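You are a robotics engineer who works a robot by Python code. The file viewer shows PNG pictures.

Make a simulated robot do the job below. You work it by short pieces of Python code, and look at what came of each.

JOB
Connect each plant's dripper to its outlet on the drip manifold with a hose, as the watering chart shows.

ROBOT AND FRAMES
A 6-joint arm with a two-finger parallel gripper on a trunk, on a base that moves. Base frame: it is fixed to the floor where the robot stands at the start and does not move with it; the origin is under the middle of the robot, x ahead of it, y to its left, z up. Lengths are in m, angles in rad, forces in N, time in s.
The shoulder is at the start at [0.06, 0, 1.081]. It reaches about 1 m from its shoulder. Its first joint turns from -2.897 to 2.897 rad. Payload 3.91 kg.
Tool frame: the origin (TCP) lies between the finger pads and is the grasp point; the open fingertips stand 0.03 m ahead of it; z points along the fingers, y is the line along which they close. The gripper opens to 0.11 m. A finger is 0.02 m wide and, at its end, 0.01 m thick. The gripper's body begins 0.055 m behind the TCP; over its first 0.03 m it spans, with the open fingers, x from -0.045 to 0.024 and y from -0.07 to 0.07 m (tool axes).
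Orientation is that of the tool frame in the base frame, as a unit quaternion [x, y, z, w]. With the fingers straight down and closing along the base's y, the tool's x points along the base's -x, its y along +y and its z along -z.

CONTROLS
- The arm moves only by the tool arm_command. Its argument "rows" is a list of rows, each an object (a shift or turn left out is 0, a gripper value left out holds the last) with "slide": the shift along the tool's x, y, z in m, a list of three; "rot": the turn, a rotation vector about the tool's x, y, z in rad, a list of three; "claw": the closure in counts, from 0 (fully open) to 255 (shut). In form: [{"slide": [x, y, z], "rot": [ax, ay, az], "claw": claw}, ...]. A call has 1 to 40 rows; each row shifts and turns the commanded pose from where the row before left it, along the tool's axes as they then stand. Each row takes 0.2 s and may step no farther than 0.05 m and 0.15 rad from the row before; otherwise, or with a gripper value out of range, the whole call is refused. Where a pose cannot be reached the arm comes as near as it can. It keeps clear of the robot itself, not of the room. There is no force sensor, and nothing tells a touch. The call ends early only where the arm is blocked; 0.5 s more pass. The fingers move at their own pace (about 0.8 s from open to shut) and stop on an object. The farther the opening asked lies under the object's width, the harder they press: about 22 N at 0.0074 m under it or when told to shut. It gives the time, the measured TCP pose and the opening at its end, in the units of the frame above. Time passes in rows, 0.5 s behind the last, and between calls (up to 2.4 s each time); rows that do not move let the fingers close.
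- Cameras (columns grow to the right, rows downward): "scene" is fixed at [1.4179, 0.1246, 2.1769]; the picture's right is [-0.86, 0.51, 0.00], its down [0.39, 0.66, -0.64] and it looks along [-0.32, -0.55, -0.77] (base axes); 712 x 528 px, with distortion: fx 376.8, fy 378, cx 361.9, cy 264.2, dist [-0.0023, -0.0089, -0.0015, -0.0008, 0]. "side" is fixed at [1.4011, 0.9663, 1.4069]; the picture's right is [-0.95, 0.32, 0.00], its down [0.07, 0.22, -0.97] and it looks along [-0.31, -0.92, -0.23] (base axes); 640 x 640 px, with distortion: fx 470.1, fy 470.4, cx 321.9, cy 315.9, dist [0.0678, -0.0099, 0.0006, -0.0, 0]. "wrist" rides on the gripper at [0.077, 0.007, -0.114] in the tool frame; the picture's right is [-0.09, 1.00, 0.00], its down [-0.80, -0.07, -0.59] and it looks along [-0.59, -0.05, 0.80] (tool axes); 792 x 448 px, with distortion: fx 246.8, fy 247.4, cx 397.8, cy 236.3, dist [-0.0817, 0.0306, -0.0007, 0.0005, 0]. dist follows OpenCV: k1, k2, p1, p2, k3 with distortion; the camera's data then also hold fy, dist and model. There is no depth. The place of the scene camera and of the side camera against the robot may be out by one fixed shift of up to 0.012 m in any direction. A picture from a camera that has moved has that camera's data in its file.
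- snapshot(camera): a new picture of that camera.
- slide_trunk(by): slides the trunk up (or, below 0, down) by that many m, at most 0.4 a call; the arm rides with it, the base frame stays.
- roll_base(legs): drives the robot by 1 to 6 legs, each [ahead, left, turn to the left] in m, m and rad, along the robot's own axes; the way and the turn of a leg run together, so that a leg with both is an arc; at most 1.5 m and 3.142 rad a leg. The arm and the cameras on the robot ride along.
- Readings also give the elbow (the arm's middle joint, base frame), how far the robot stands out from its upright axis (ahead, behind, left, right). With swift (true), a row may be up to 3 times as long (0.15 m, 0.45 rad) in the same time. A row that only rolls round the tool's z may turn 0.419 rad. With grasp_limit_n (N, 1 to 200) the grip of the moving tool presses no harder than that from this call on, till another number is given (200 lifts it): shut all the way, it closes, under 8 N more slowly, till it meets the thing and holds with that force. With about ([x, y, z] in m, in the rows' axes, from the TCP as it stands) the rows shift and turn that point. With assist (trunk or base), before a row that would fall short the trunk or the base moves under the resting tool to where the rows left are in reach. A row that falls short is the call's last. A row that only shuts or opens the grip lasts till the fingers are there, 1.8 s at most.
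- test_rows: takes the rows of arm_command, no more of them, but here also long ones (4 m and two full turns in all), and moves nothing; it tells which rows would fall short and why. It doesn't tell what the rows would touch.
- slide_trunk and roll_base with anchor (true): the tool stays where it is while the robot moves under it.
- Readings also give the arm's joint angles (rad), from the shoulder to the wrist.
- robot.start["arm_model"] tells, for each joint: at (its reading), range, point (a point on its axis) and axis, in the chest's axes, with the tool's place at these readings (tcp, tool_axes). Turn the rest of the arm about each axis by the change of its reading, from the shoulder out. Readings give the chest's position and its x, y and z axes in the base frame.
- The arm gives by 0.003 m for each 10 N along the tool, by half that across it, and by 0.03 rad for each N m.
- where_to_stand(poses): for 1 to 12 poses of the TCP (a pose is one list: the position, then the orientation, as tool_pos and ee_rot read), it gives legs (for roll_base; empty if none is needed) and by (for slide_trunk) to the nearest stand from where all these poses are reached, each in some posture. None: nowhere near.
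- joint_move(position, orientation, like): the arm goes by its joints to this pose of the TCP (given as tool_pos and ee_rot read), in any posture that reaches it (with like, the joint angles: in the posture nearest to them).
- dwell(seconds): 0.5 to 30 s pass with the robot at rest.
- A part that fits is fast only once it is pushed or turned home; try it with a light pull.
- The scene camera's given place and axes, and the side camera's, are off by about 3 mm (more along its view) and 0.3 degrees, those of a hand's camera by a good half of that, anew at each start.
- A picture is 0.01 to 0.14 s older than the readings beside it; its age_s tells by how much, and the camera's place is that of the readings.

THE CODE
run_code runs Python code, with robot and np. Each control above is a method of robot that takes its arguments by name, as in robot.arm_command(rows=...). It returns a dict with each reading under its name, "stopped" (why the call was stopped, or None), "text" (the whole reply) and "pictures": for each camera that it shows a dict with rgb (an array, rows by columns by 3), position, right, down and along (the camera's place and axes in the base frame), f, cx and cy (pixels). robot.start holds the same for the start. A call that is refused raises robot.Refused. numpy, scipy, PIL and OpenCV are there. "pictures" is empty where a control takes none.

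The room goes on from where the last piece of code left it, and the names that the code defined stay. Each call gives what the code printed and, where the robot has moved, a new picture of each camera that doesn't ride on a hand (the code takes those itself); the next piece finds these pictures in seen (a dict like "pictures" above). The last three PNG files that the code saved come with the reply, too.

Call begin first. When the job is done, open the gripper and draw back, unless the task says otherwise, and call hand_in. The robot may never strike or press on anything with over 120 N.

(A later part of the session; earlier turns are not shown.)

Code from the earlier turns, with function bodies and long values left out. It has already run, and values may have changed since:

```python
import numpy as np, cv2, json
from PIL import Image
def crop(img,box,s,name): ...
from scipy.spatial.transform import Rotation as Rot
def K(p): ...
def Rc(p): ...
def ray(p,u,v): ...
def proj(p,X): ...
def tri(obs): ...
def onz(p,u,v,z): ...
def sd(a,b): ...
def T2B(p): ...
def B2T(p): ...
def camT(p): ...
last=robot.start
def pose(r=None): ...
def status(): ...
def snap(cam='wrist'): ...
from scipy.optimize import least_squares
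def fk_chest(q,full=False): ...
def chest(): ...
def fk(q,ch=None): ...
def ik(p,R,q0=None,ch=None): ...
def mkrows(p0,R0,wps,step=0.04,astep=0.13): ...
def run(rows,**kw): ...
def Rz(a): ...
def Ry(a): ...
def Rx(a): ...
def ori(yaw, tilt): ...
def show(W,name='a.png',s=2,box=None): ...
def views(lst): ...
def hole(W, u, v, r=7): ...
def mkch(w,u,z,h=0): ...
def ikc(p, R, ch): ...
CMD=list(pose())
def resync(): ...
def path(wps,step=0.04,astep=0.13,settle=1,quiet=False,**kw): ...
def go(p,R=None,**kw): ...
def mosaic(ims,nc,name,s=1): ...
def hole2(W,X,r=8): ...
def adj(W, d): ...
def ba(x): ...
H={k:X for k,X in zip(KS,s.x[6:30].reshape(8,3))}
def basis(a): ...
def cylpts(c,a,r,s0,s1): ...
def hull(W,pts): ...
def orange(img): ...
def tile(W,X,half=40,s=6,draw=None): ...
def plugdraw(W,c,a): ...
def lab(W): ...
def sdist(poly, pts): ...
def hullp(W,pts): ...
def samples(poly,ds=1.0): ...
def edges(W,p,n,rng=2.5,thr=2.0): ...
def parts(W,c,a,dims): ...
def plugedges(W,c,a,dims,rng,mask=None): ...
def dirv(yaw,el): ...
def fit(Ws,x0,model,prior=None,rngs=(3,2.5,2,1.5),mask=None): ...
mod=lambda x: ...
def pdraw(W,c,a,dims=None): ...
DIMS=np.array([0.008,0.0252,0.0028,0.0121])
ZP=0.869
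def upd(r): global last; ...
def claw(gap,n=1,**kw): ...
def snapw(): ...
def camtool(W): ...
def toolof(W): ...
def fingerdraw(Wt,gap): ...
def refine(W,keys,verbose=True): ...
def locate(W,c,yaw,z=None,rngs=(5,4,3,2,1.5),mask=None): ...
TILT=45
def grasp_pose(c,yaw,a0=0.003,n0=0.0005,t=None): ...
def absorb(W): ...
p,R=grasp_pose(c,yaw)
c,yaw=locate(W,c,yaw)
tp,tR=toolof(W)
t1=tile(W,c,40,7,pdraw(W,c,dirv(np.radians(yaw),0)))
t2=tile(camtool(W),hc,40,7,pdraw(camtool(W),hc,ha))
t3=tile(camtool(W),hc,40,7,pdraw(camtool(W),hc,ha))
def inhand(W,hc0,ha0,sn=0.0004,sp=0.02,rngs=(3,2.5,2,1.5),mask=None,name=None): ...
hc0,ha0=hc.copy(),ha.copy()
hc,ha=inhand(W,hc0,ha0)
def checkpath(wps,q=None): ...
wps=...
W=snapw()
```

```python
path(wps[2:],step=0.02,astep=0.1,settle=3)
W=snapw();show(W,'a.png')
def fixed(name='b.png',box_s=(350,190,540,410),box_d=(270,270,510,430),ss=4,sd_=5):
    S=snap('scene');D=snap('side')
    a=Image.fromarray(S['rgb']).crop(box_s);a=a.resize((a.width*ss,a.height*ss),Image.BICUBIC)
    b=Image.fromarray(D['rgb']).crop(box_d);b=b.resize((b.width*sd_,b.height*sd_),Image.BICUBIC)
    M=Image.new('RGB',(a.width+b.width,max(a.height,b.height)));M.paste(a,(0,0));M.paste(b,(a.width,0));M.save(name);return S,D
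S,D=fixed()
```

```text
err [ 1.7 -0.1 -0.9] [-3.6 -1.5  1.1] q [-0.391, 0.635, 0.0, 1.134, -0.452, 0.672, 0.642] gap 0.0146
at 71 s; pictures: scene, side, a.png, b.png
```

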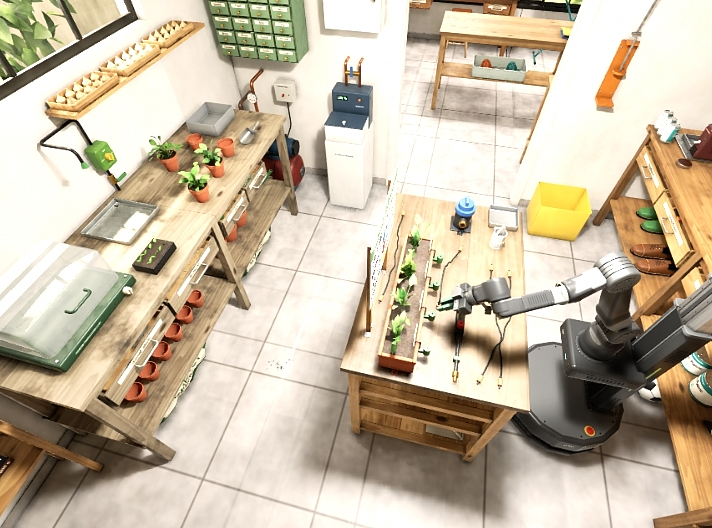

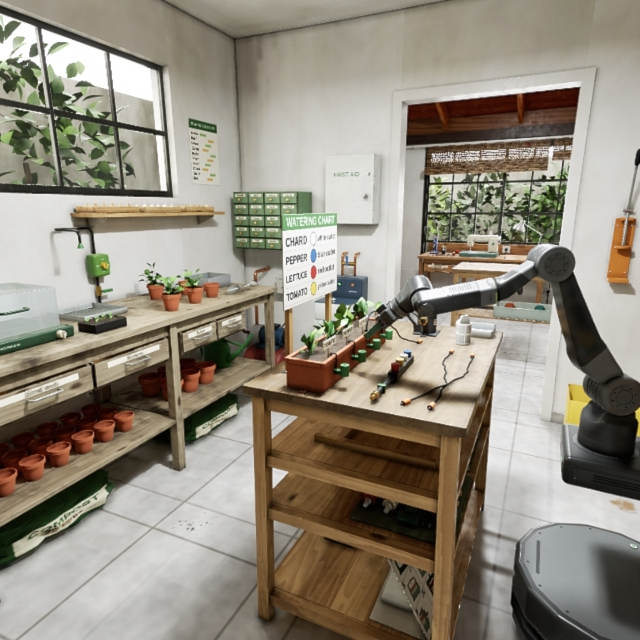

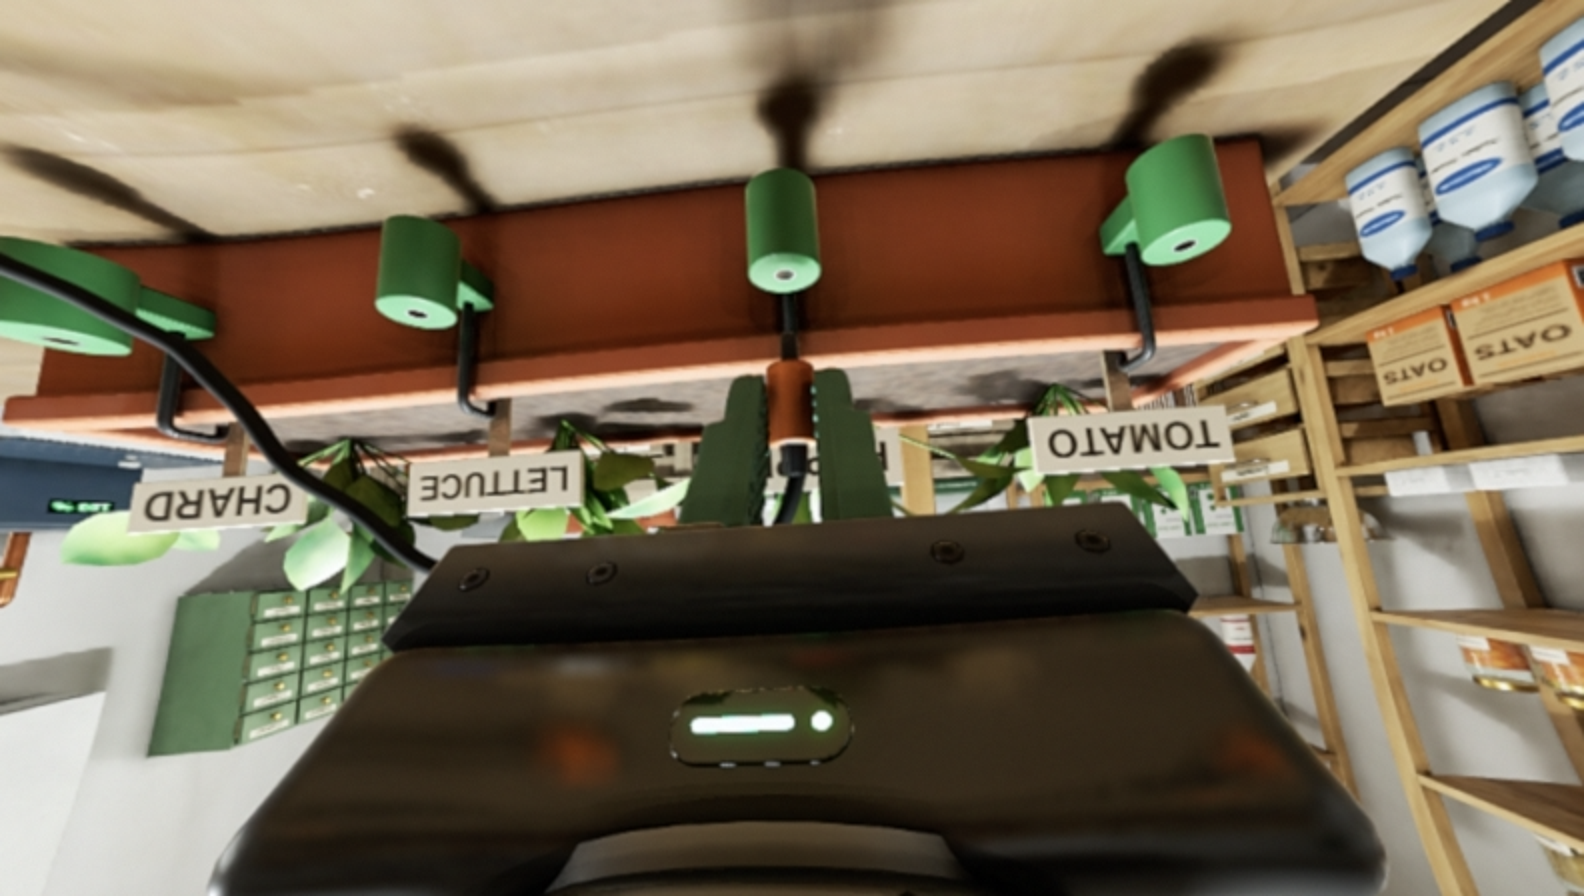

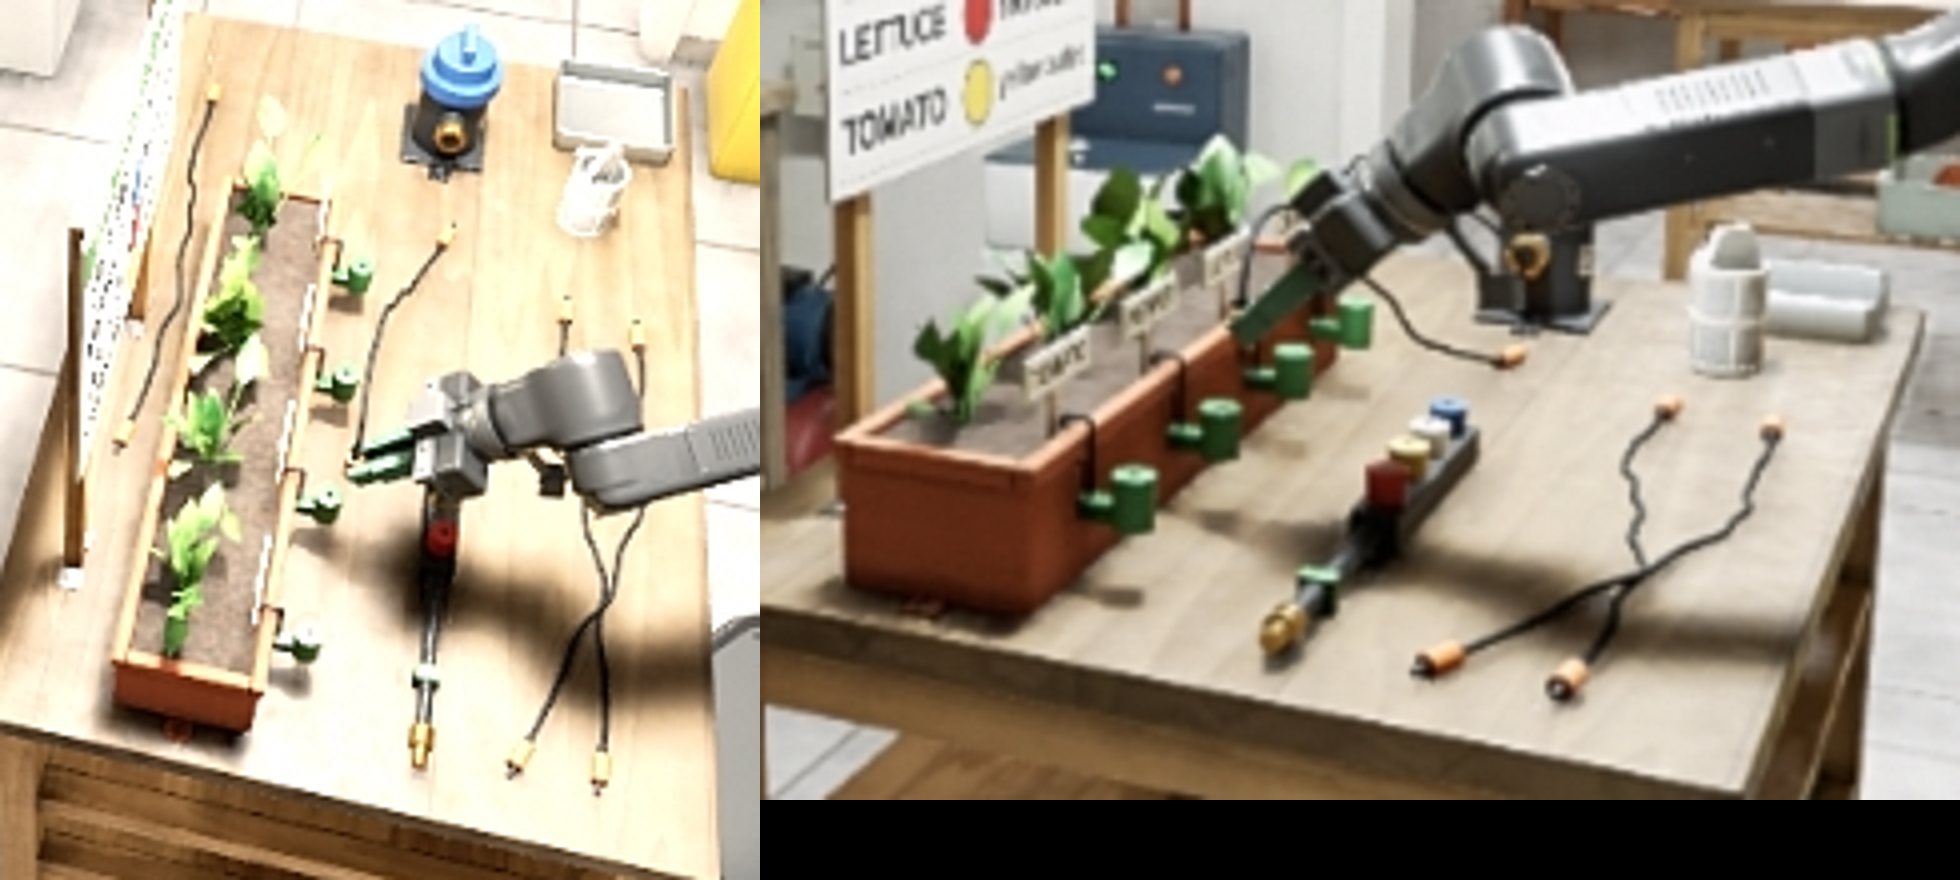

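```python
LT=DIMS[1]/2+DIMS[3]
def inhand(W,hc0,ha0,rngs=(3,2.5,2,1.5)):
    Wt=camtool(W);a=np.array([ha0[0],0,ha0[2]]);a/=np.linalg.norm(a)
    mod=lambda x:(np.array([hc0[0],0,hc0[2]])+a*x[0]+[0,x[1],0],a,DIMS)
    vf=proj(Wt,hc0+a*DIMS[1]/2)[0,1];vb=proj(Wt,hc0-a*DIMS[1]/2)[0,1]
    x,e,E=fit([Wt],[0,0],mod,None,rngs,lambda p:(p[:,1]<vf+1))
    c,a,_=mod(x);print('  inhand',np.round(c*1000,1),'shift',np.round(x*1000,2),'rms',round(e,2));return c,a
def rot_to(a,b):
    v=np.cross(a,b);s=np.linalg.norm(v)
    return np.eye(3) if s<1e-9 else Rot.from_rotvec(v/s*np.arctan2(s,a@b)).as_matrix()
def ins_pose(k,h,yaw=0,off=(0,0)):
    R=ori(yaw,45);R=rot_to(R@ha,np.array([0,0,-1.]))@R
    return H[k]+[off[0],off[1],h]-R@(hc+ha*LT),R
def tipinfo(W,k):
    p,R=toolof(W);t=p+R@(hc+ha*LT)-H[k];print('  tip-hole mm',np.round(t*1000,2),'axis',np.round(R@ha,3));return t
def insview(W,k,half=45,s=7):
    p,R=toolof(W);ring=cylpts(H[k],np.array([0,0,1.]),.0035,0,0)[:48]
    X=H[k]+[0,0,0.012]
    return np.hstack([tile(W,X,half,s),tile(W,X,half,s,pdraw(W,p+R@hc,R@ha)+[(proj(W,ring),(255,0,255))])])
hc,ha=inhand(W,hc0,ha0)
W=refine(W,'let pep tom');absorb(W);tipinfo(W,'pep')
go(*ins_pose('pep',0.012),step=0.015,settle=3)
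W=refine(snapw(),'let pep tom');tipinfo(W,'pep');print(toolof(W)[0]-CMD[0]);absorb(W)
_=inhand(W,hc0,ha0)
v1=insview(W,'pep')
go(*ins_pose('pep',0.004),step=0.004,settle=3)
W=refine(snapw(),'let pep tom');tipinfo(W,'pep');print(toolof(W)[0]-CMD[0])
mosaic([v1,insview(W,'pep')],1,'a.png')
```

```text
inhand [-2.7  0.1 28. ] shift [0.31 0.09] rms 0.53
  refine ['let', 'pep', 'tom'] [ 0.2 -0.1  1.1 -0.1  1.1  0.3] res 0.08
  tip-hole mm [-14.65   0.56  30.88] axis [ 0.005 -0.004 -1.   ]
  err [-1.3 -1.4 -1.1] [2.3 6.8 0.3] q [-0.377, 0.679, 0.0, 1.108, -0.433, 0.656, 0.627] gap 0.0146
  refine ['let', 'pep', 'tom'] [-0.2  0.4 -0.1 -0.2  1.2  1.6] res 0.1
  tip-hole mm [-0.75 -1.03 11.22] axis [-0.006  0.004 -1.   ]
[-0.0005 -0.0012 -0.0007]
  inhand [-2.2  0.3 28.5] shift [0.97 0.27] rms 0.43
  err [0.  0.1 0.4] [-3.6 -2.4  1.1] q [-0.38, 0.686, 0.0, 1.127, -0.466, 0.63, 0.658] gap 0.0146
  refine ['tom'] [-0.3  1.2  0.8 -1.  -0.9  0.5] res 0.03
  tip-hole mm [0.74 0.88 4.14] axis [ 0.003 -0.003 -1.   ]
[0.0006 0.001  0.0001]
at 79 s; pictures: scene, side, a.png
```

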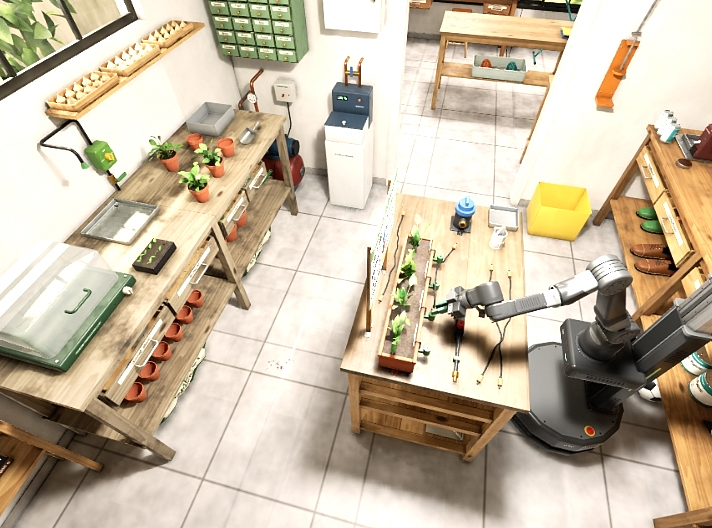

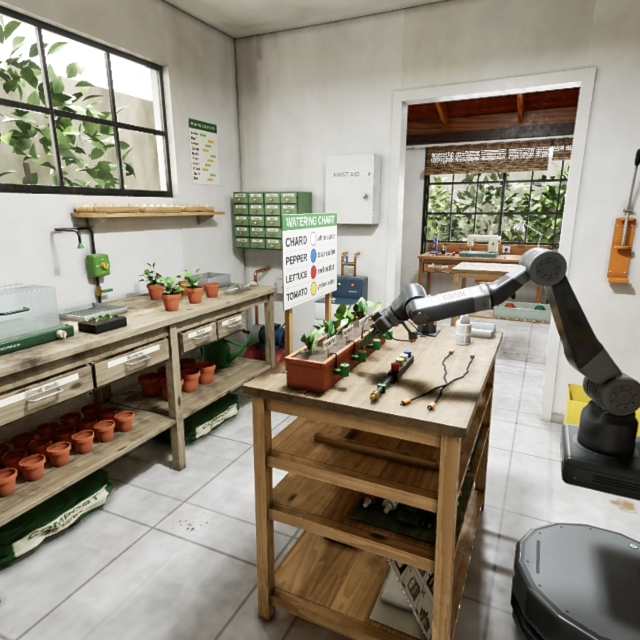

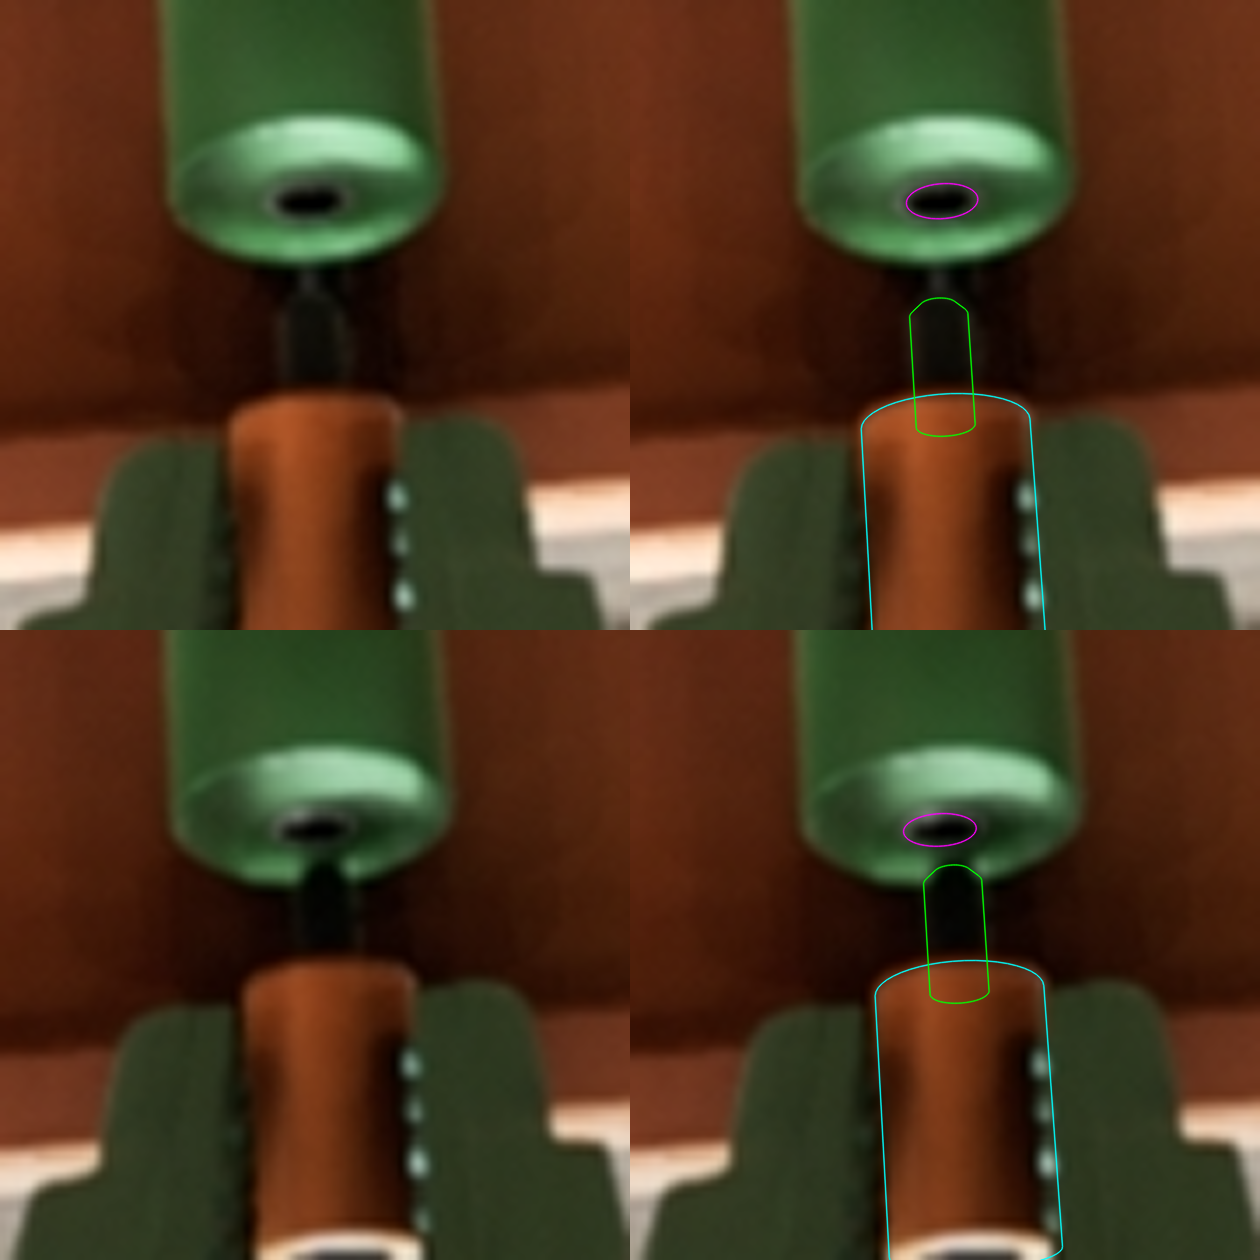

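```python
OFF=(-0.0004,-0.0007)
go(*ins_pose('pep',0.001,off=OFF),step=0.002,settle=3)
W=refine(snapw(),'let pep tom');tipinfo(W,'pep');v1=insview(W,'pep')
go(*ins_pose('pep',-0.004,off=OFF),step=0.002,settle=3)
W=refine(snapw(),'let pep tom');tipinfo(W,'pep')
mosaic([v1,insview(W,'pep')],1,'a.png');show(W,'b.png')
```

```text
err [0.4 1.3 0.1] [-3.6 -2.4  1.1] q [-0.38, 0.688, 0.0, 1.136, -0.473, 0.62, 0.667] gap 0.0146
  refine ['let', 'tom'] [-0.6  0.3  0.8 -0.6 -0.7 -0.8] res 0.02
  tip-hole mm [-0.05  0.68  0.83] axis [ 0.002 -0.004 -1.   ]
  err [-0.6  0.7 -0.4] [-3.6 -5.2 -1.7] q [-0.379, 0.691, 0.0, 1.148, -0.485, 0.606, 0.679] gap 0.0146
  refine ['let', 'pep', 'tom'] [-0.8 -0.1  0.4  0.1 -0.2 -0.1] res 2.78
  tip-hole mm [-0.1  -0.27 -3.26] axis [ 0.007 -0.004 -1.   ]
at 86 s; pictures: scene, side, a.png, b.png
```

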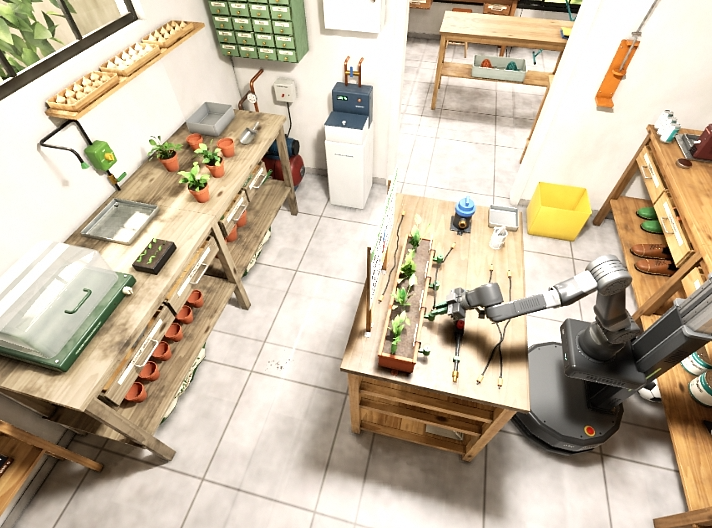

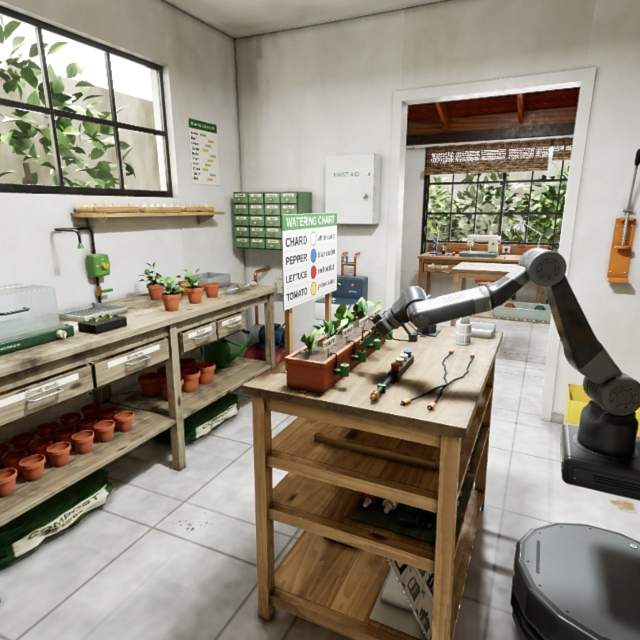

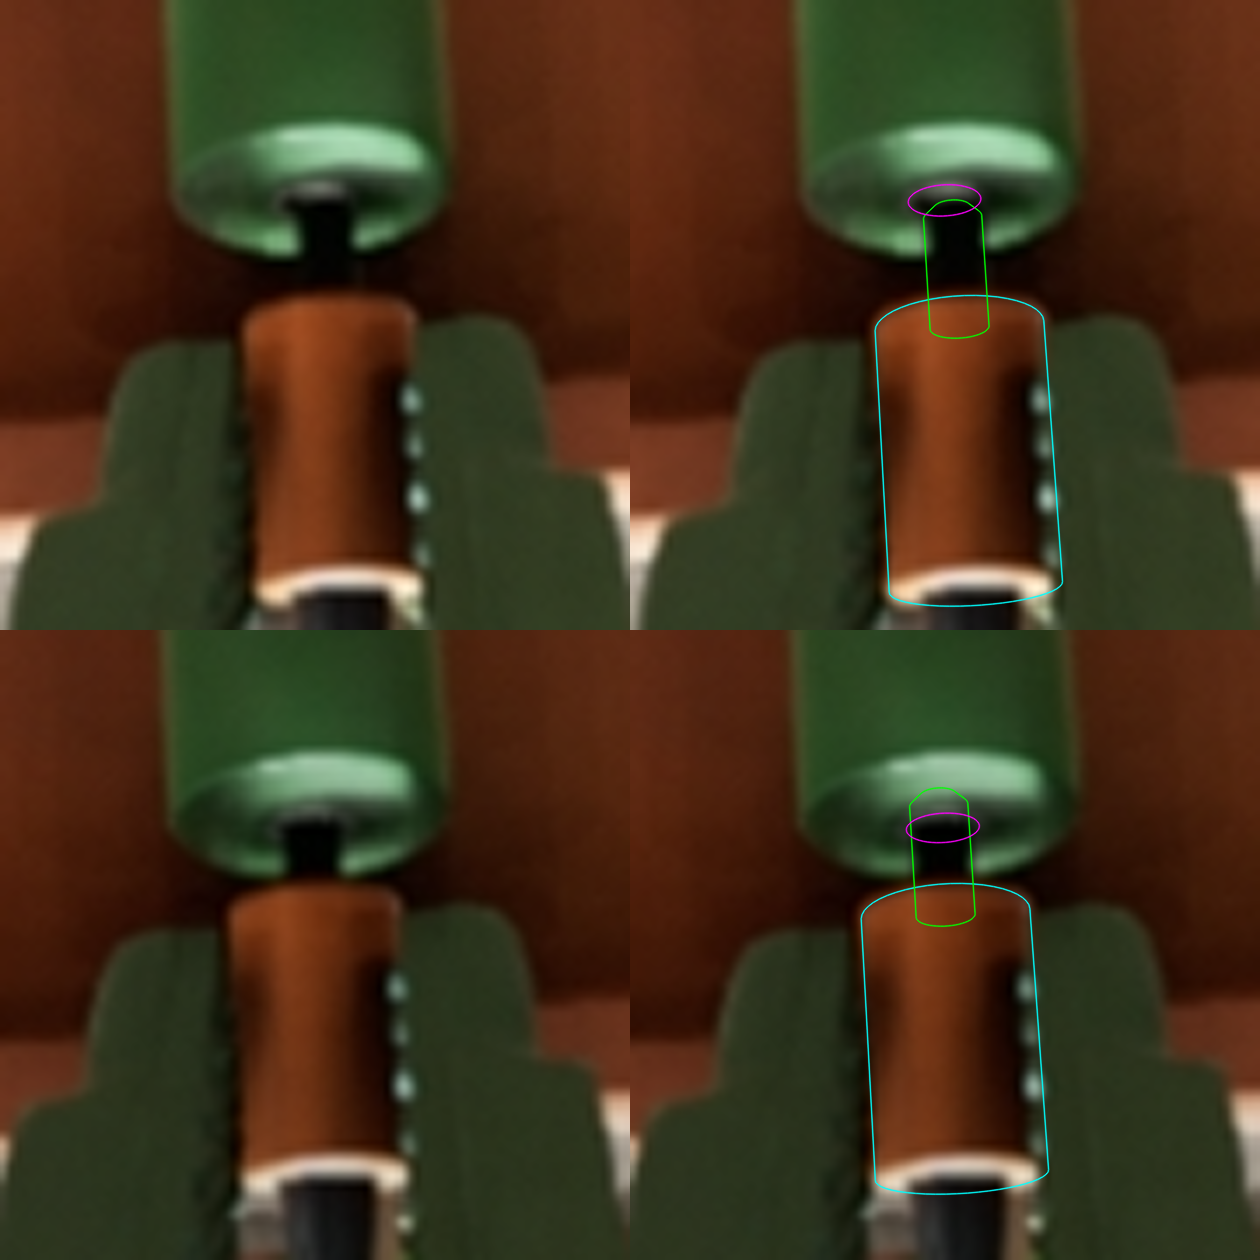

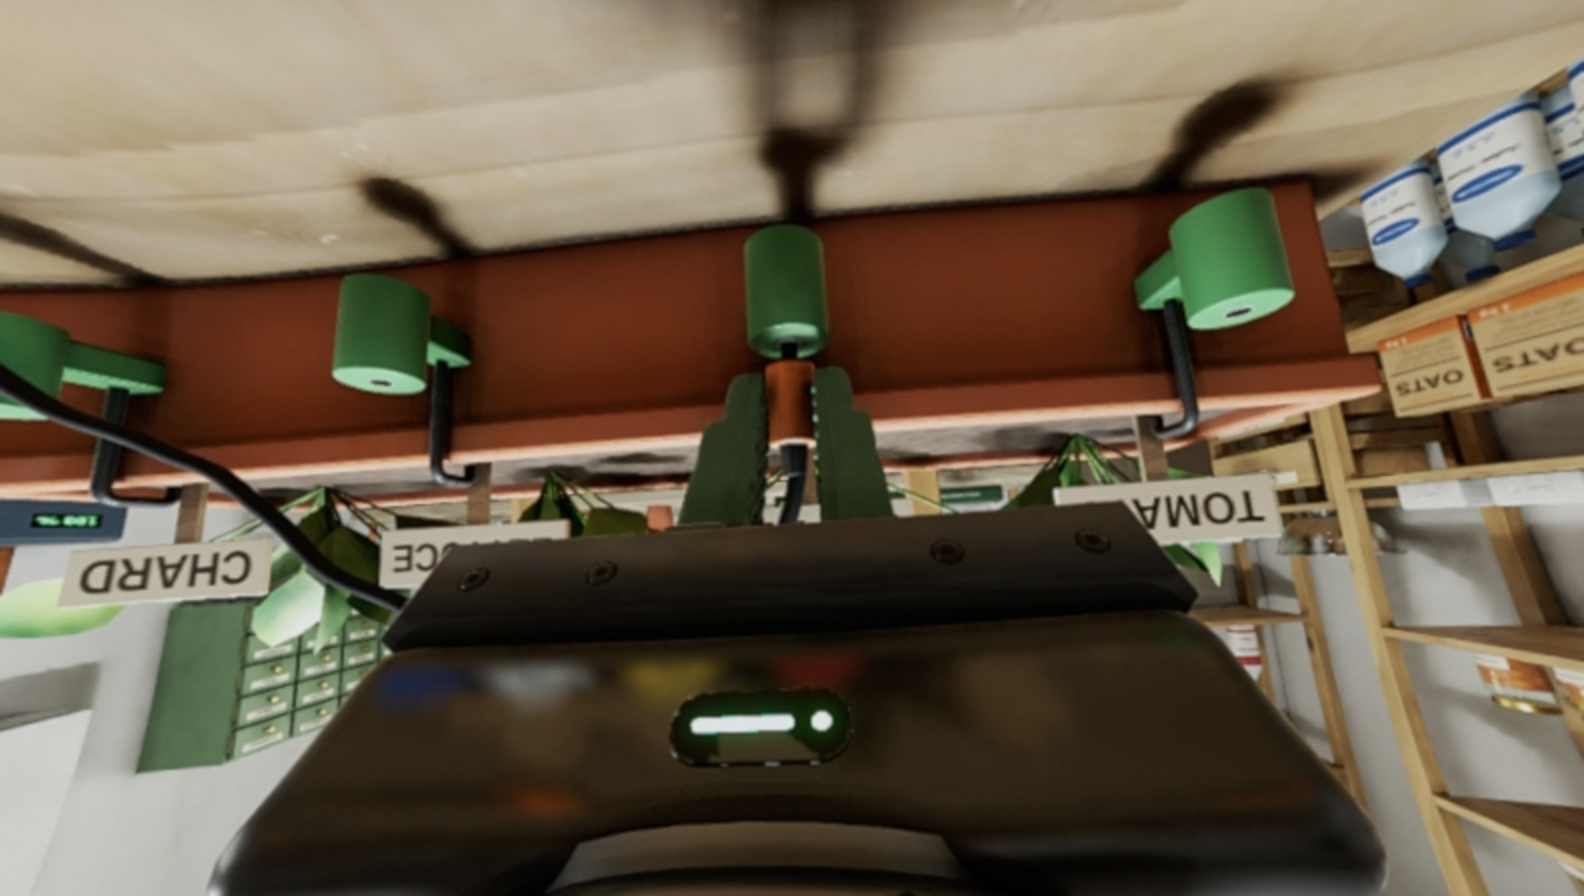

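```python
vs=[]
for h in(-0.009,-0.0125,-0.0155):
    go(*ins_pose('pep',h,off=OFF),step=0.002,settle=3)
    W=refine(snapw(),'let tom');tipinfo(W,'pep');vs.append(insview(W,'pep',35,6))
mosaic(vs,2,'a.png')
```

```text
err [-0.2  0.8  1.8] [ -3.6 -10.1  -2.6] q [-0.379, 0.693, 0.0, 1.157, -0.497, 0.59, 0.693] gap 0.0146
  refine ['let'] [ 0.2 -2.9  0.   0.9  0.2  0.8] res 0.04
  tip-hole mm [ -2.34  -0.25 -10.66] axis [ 0.009 -0.003 -1.   ]
  err [-1.  -0.5  4.9] [ -3.4 -12.8  -1.3] q [-0.379, 0.695, 0.0, 1.159, -0.503, 0.586, 0.696] gap 0.0146
  refine ['let', 'tom'] [-0.4  0.2  0.1 -0.2 -0.9  0.1] res 0.01
  tip-hole mm [ 0.03 -0.07 -7.24] axis [ 0.013 -0.004 -1.   ]
  err [-0.3  0.7  6.5] [ -3.4 -12.8  -1.3] q [-0.379, 0.696, 0.0, 1.164, -0.506, 0.581, 0.702] gap 0.0146
  refine ['let', 'tom'] [-0.2 -0.6  0.7  0.4 -0.5  0.5] res 0.02
  tip-hole mm [-0.07 -0.27 -9.97] axis [ 0.012 -0.004 -1.   ]
at 89 s; pictures: scene, side, a.png
```

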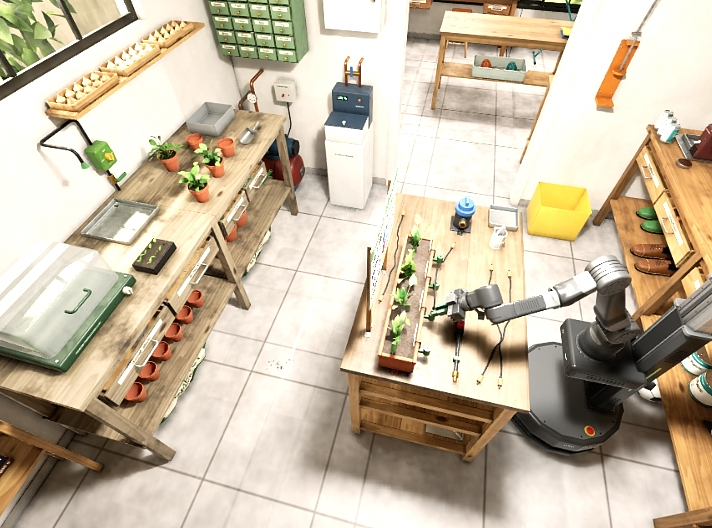

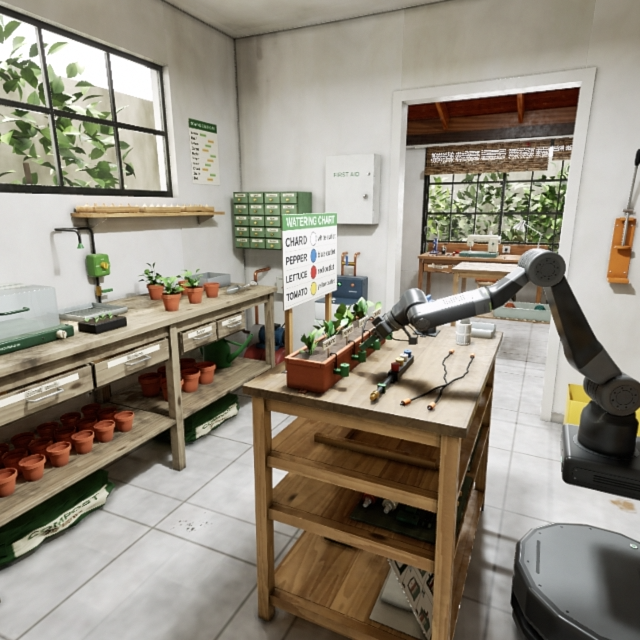

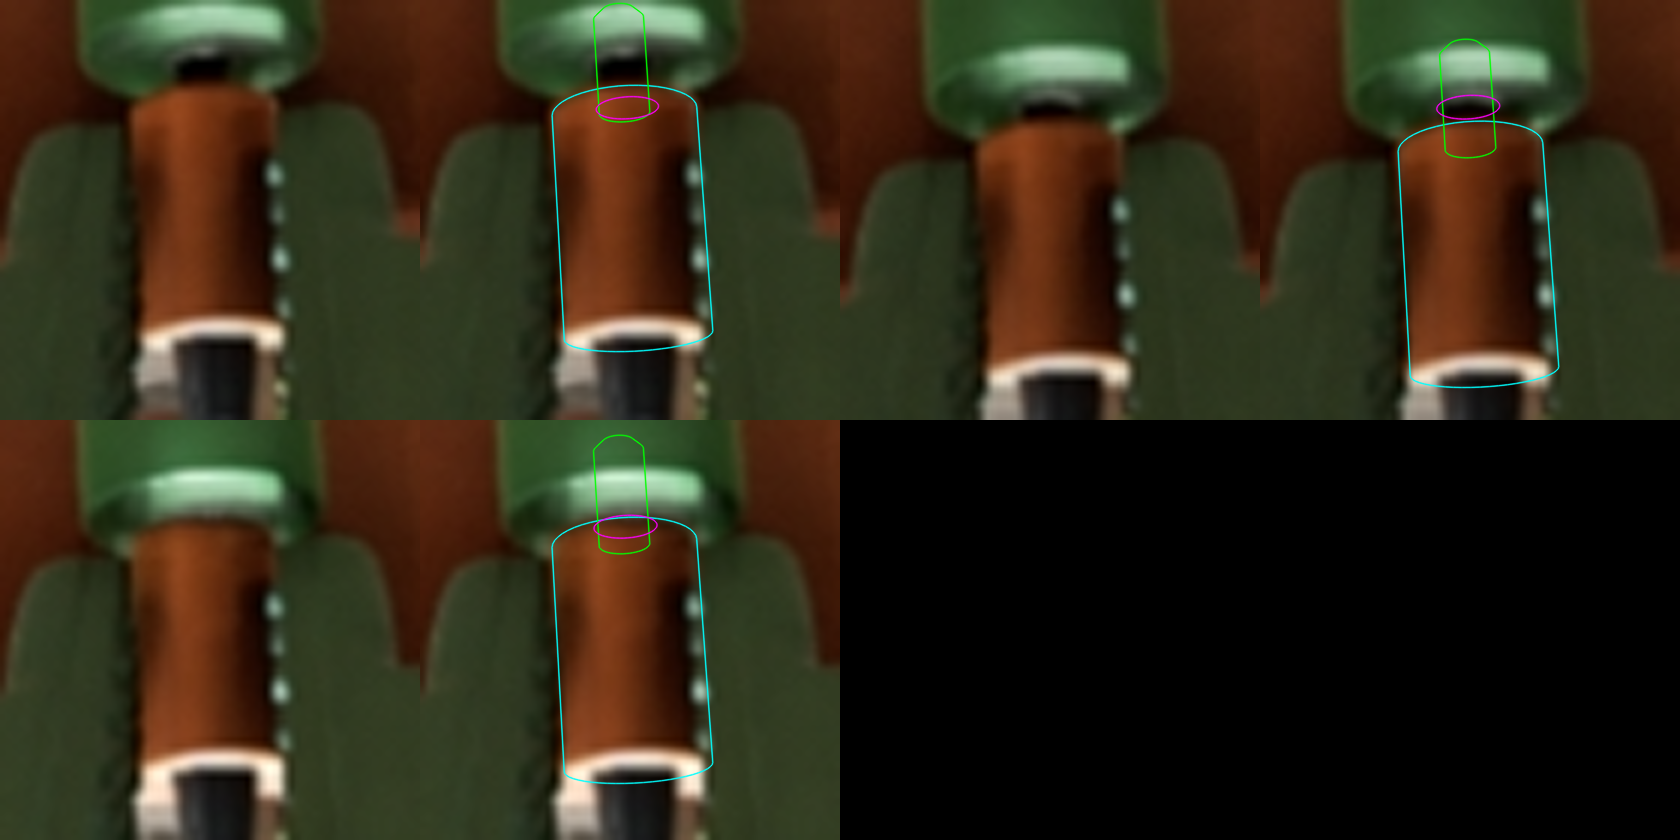

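```python
vs=[]
for h in(-0.018,-0.0205):
    go(*ins_pose('pep',h,off=OFF),step=0.0015,settle=3)
    W=refine(snapw(),'let tom');tipinfo(W,'pep');vs.append(insview(W,'pep',35,8))
mosaic(vs,1,'a.png')
```

```text
err [-2.   1.2  5.9] [ -5.1 -15.5   0. ] q [-0.379, 0.698, 0.0, 1.173, -0.518, 0.571, 0.714] gap 0.0146
  refine ['let'] [ 0.7  0.3  0.7 -0.4  1.3 -0.2] res 0.03
  tip-hole mm [  0.35  -0.38 -12.21] axis [ 0.015 -0.006 -1.   ]
  err [-2.2  1.2  8.3] [ -3.7 -18.9   0.6] q [-0.379, 0.698, 0.0, 1.176, -0.527, 0.564, 0.723] gap 0.0146
  refine ['tom'] [-0.3 -0.   0.3 -0.  -0.5 -0.1] res 0.01
  tip-hole mm [  0.36   0.16 -12.22] axis [ 0.02  -0.004 -1.   ]
at 91 s; pictures: scene, side, a.png
```

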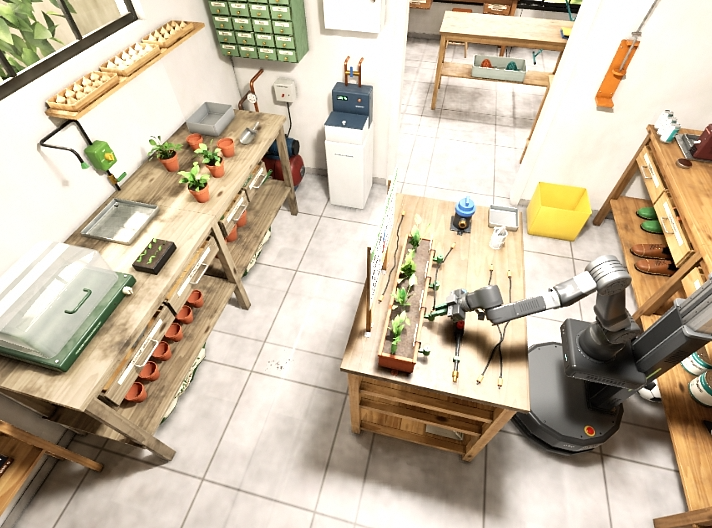

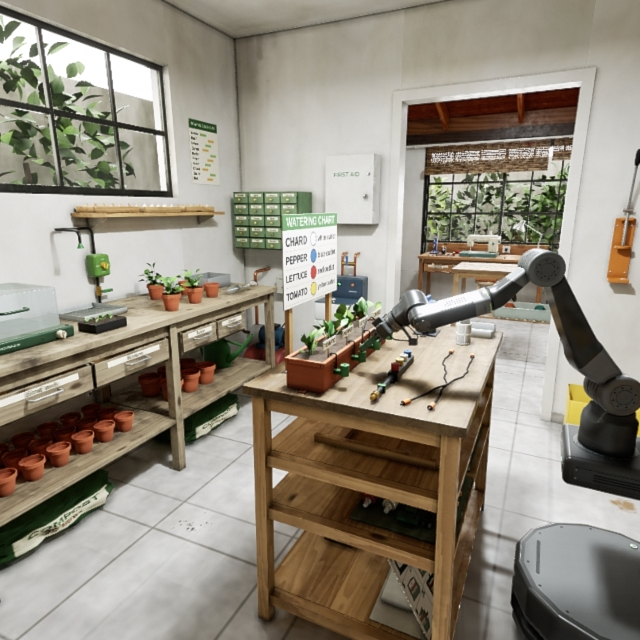

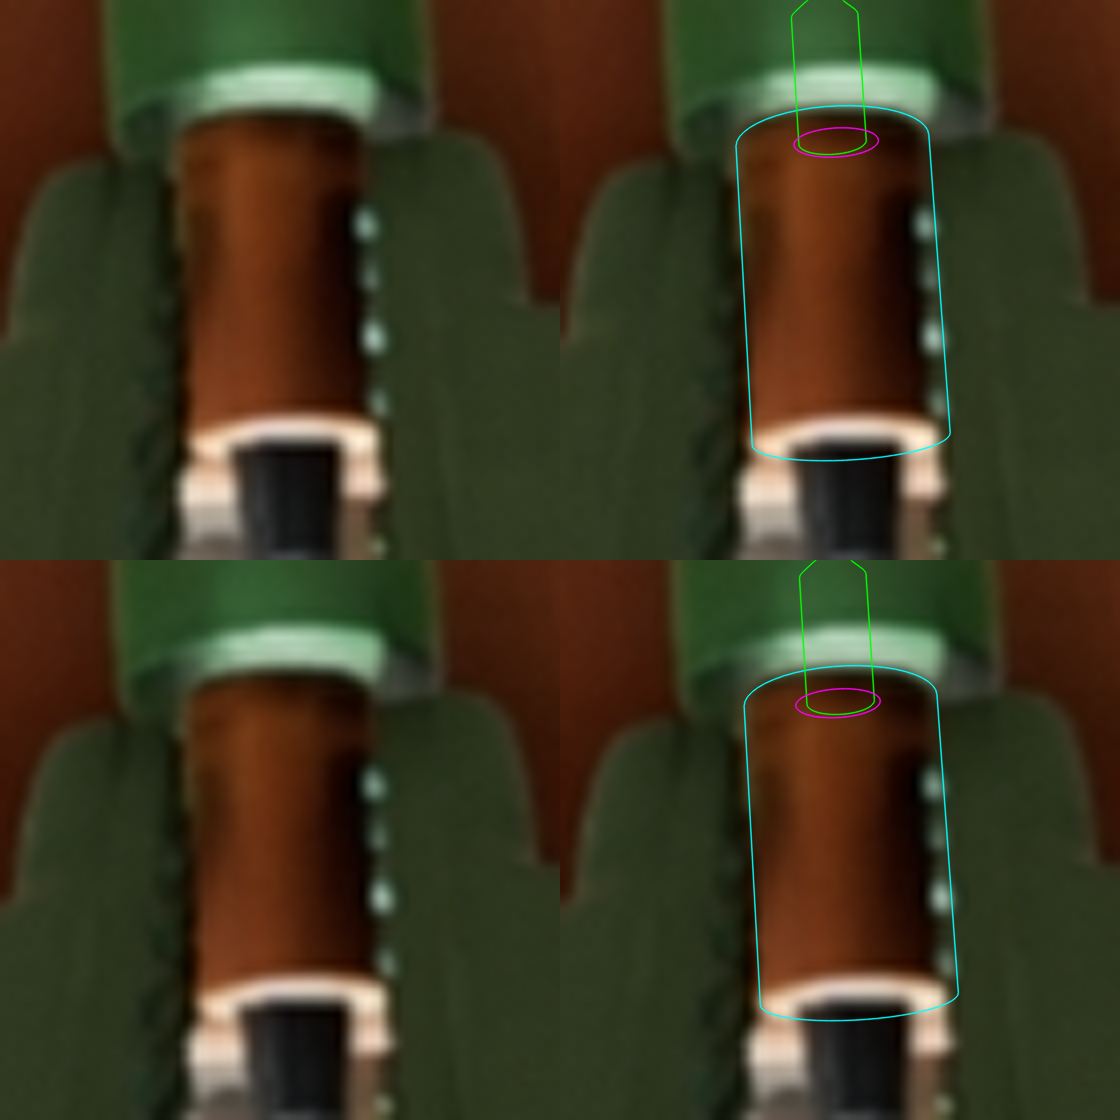

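```python
vs=[]
go(*ins_pose('pep',-0.009,off=OFF),step=0.002,settle=3)
W=refine(snapw(),'let tom');tipinfo(W,'pep');vs.append(insview(W,'pep',35,8))
go(*ins_pose('pep',-0.013,off=OFF),step=0.002,settle=2)
claw(0.032,1)
W=refine(snapw(),'let tom');tipinfo(W,'pep');vs.append(insview(W,'pep',35,8))
mosaic(vs,1,'a.png')
go(CMD[0]+[-0.05,0,0.025],step=0.015,settle=2)
W=snapw();show(W,'c.png');S,D=fixed()
```

```text
err [-1.4  1.3 -2.6] [-5.2  3.7 -0.8] q [-0.379, 0.698, 0.0, 1.155, -0.489, 0.599, 0.686] gap 0.0146
  refine ['let', 'tom'] [-0.3 -0.2  1.4  0.  -0.6  0.2] res 0.02
  tip-hole mm [ -0.02  -0.11 -11.86] axis [-0.002 -0.006 -1.   ]
  err [-1.6  1.2  1.3] [-6.  -4.2 -2.7] q [-0.379, 0.698, 0.0, 1.161, -0.497, 0.59, 0.695] gap 0.0146
  claw 181 gap 0.0322
  refine ['let', 'tom'] [-1.2 -0.6  1.   0.3 -1.3 -0.8] res 0.03
  tip-hole mm [ -0.08   0.63 -13.74] axis [ 0.002 -0.006 -1.   ]
  err [-0.5  1.8  0.9] [-5.  -3.8 -0.3] q [-0.412, 0.574, 0.0, 1.299, -0.538, 0.595, 0.756] gap 0.0322
at 96 s; pictures: scene, side, a.png, c.png, b.png
```

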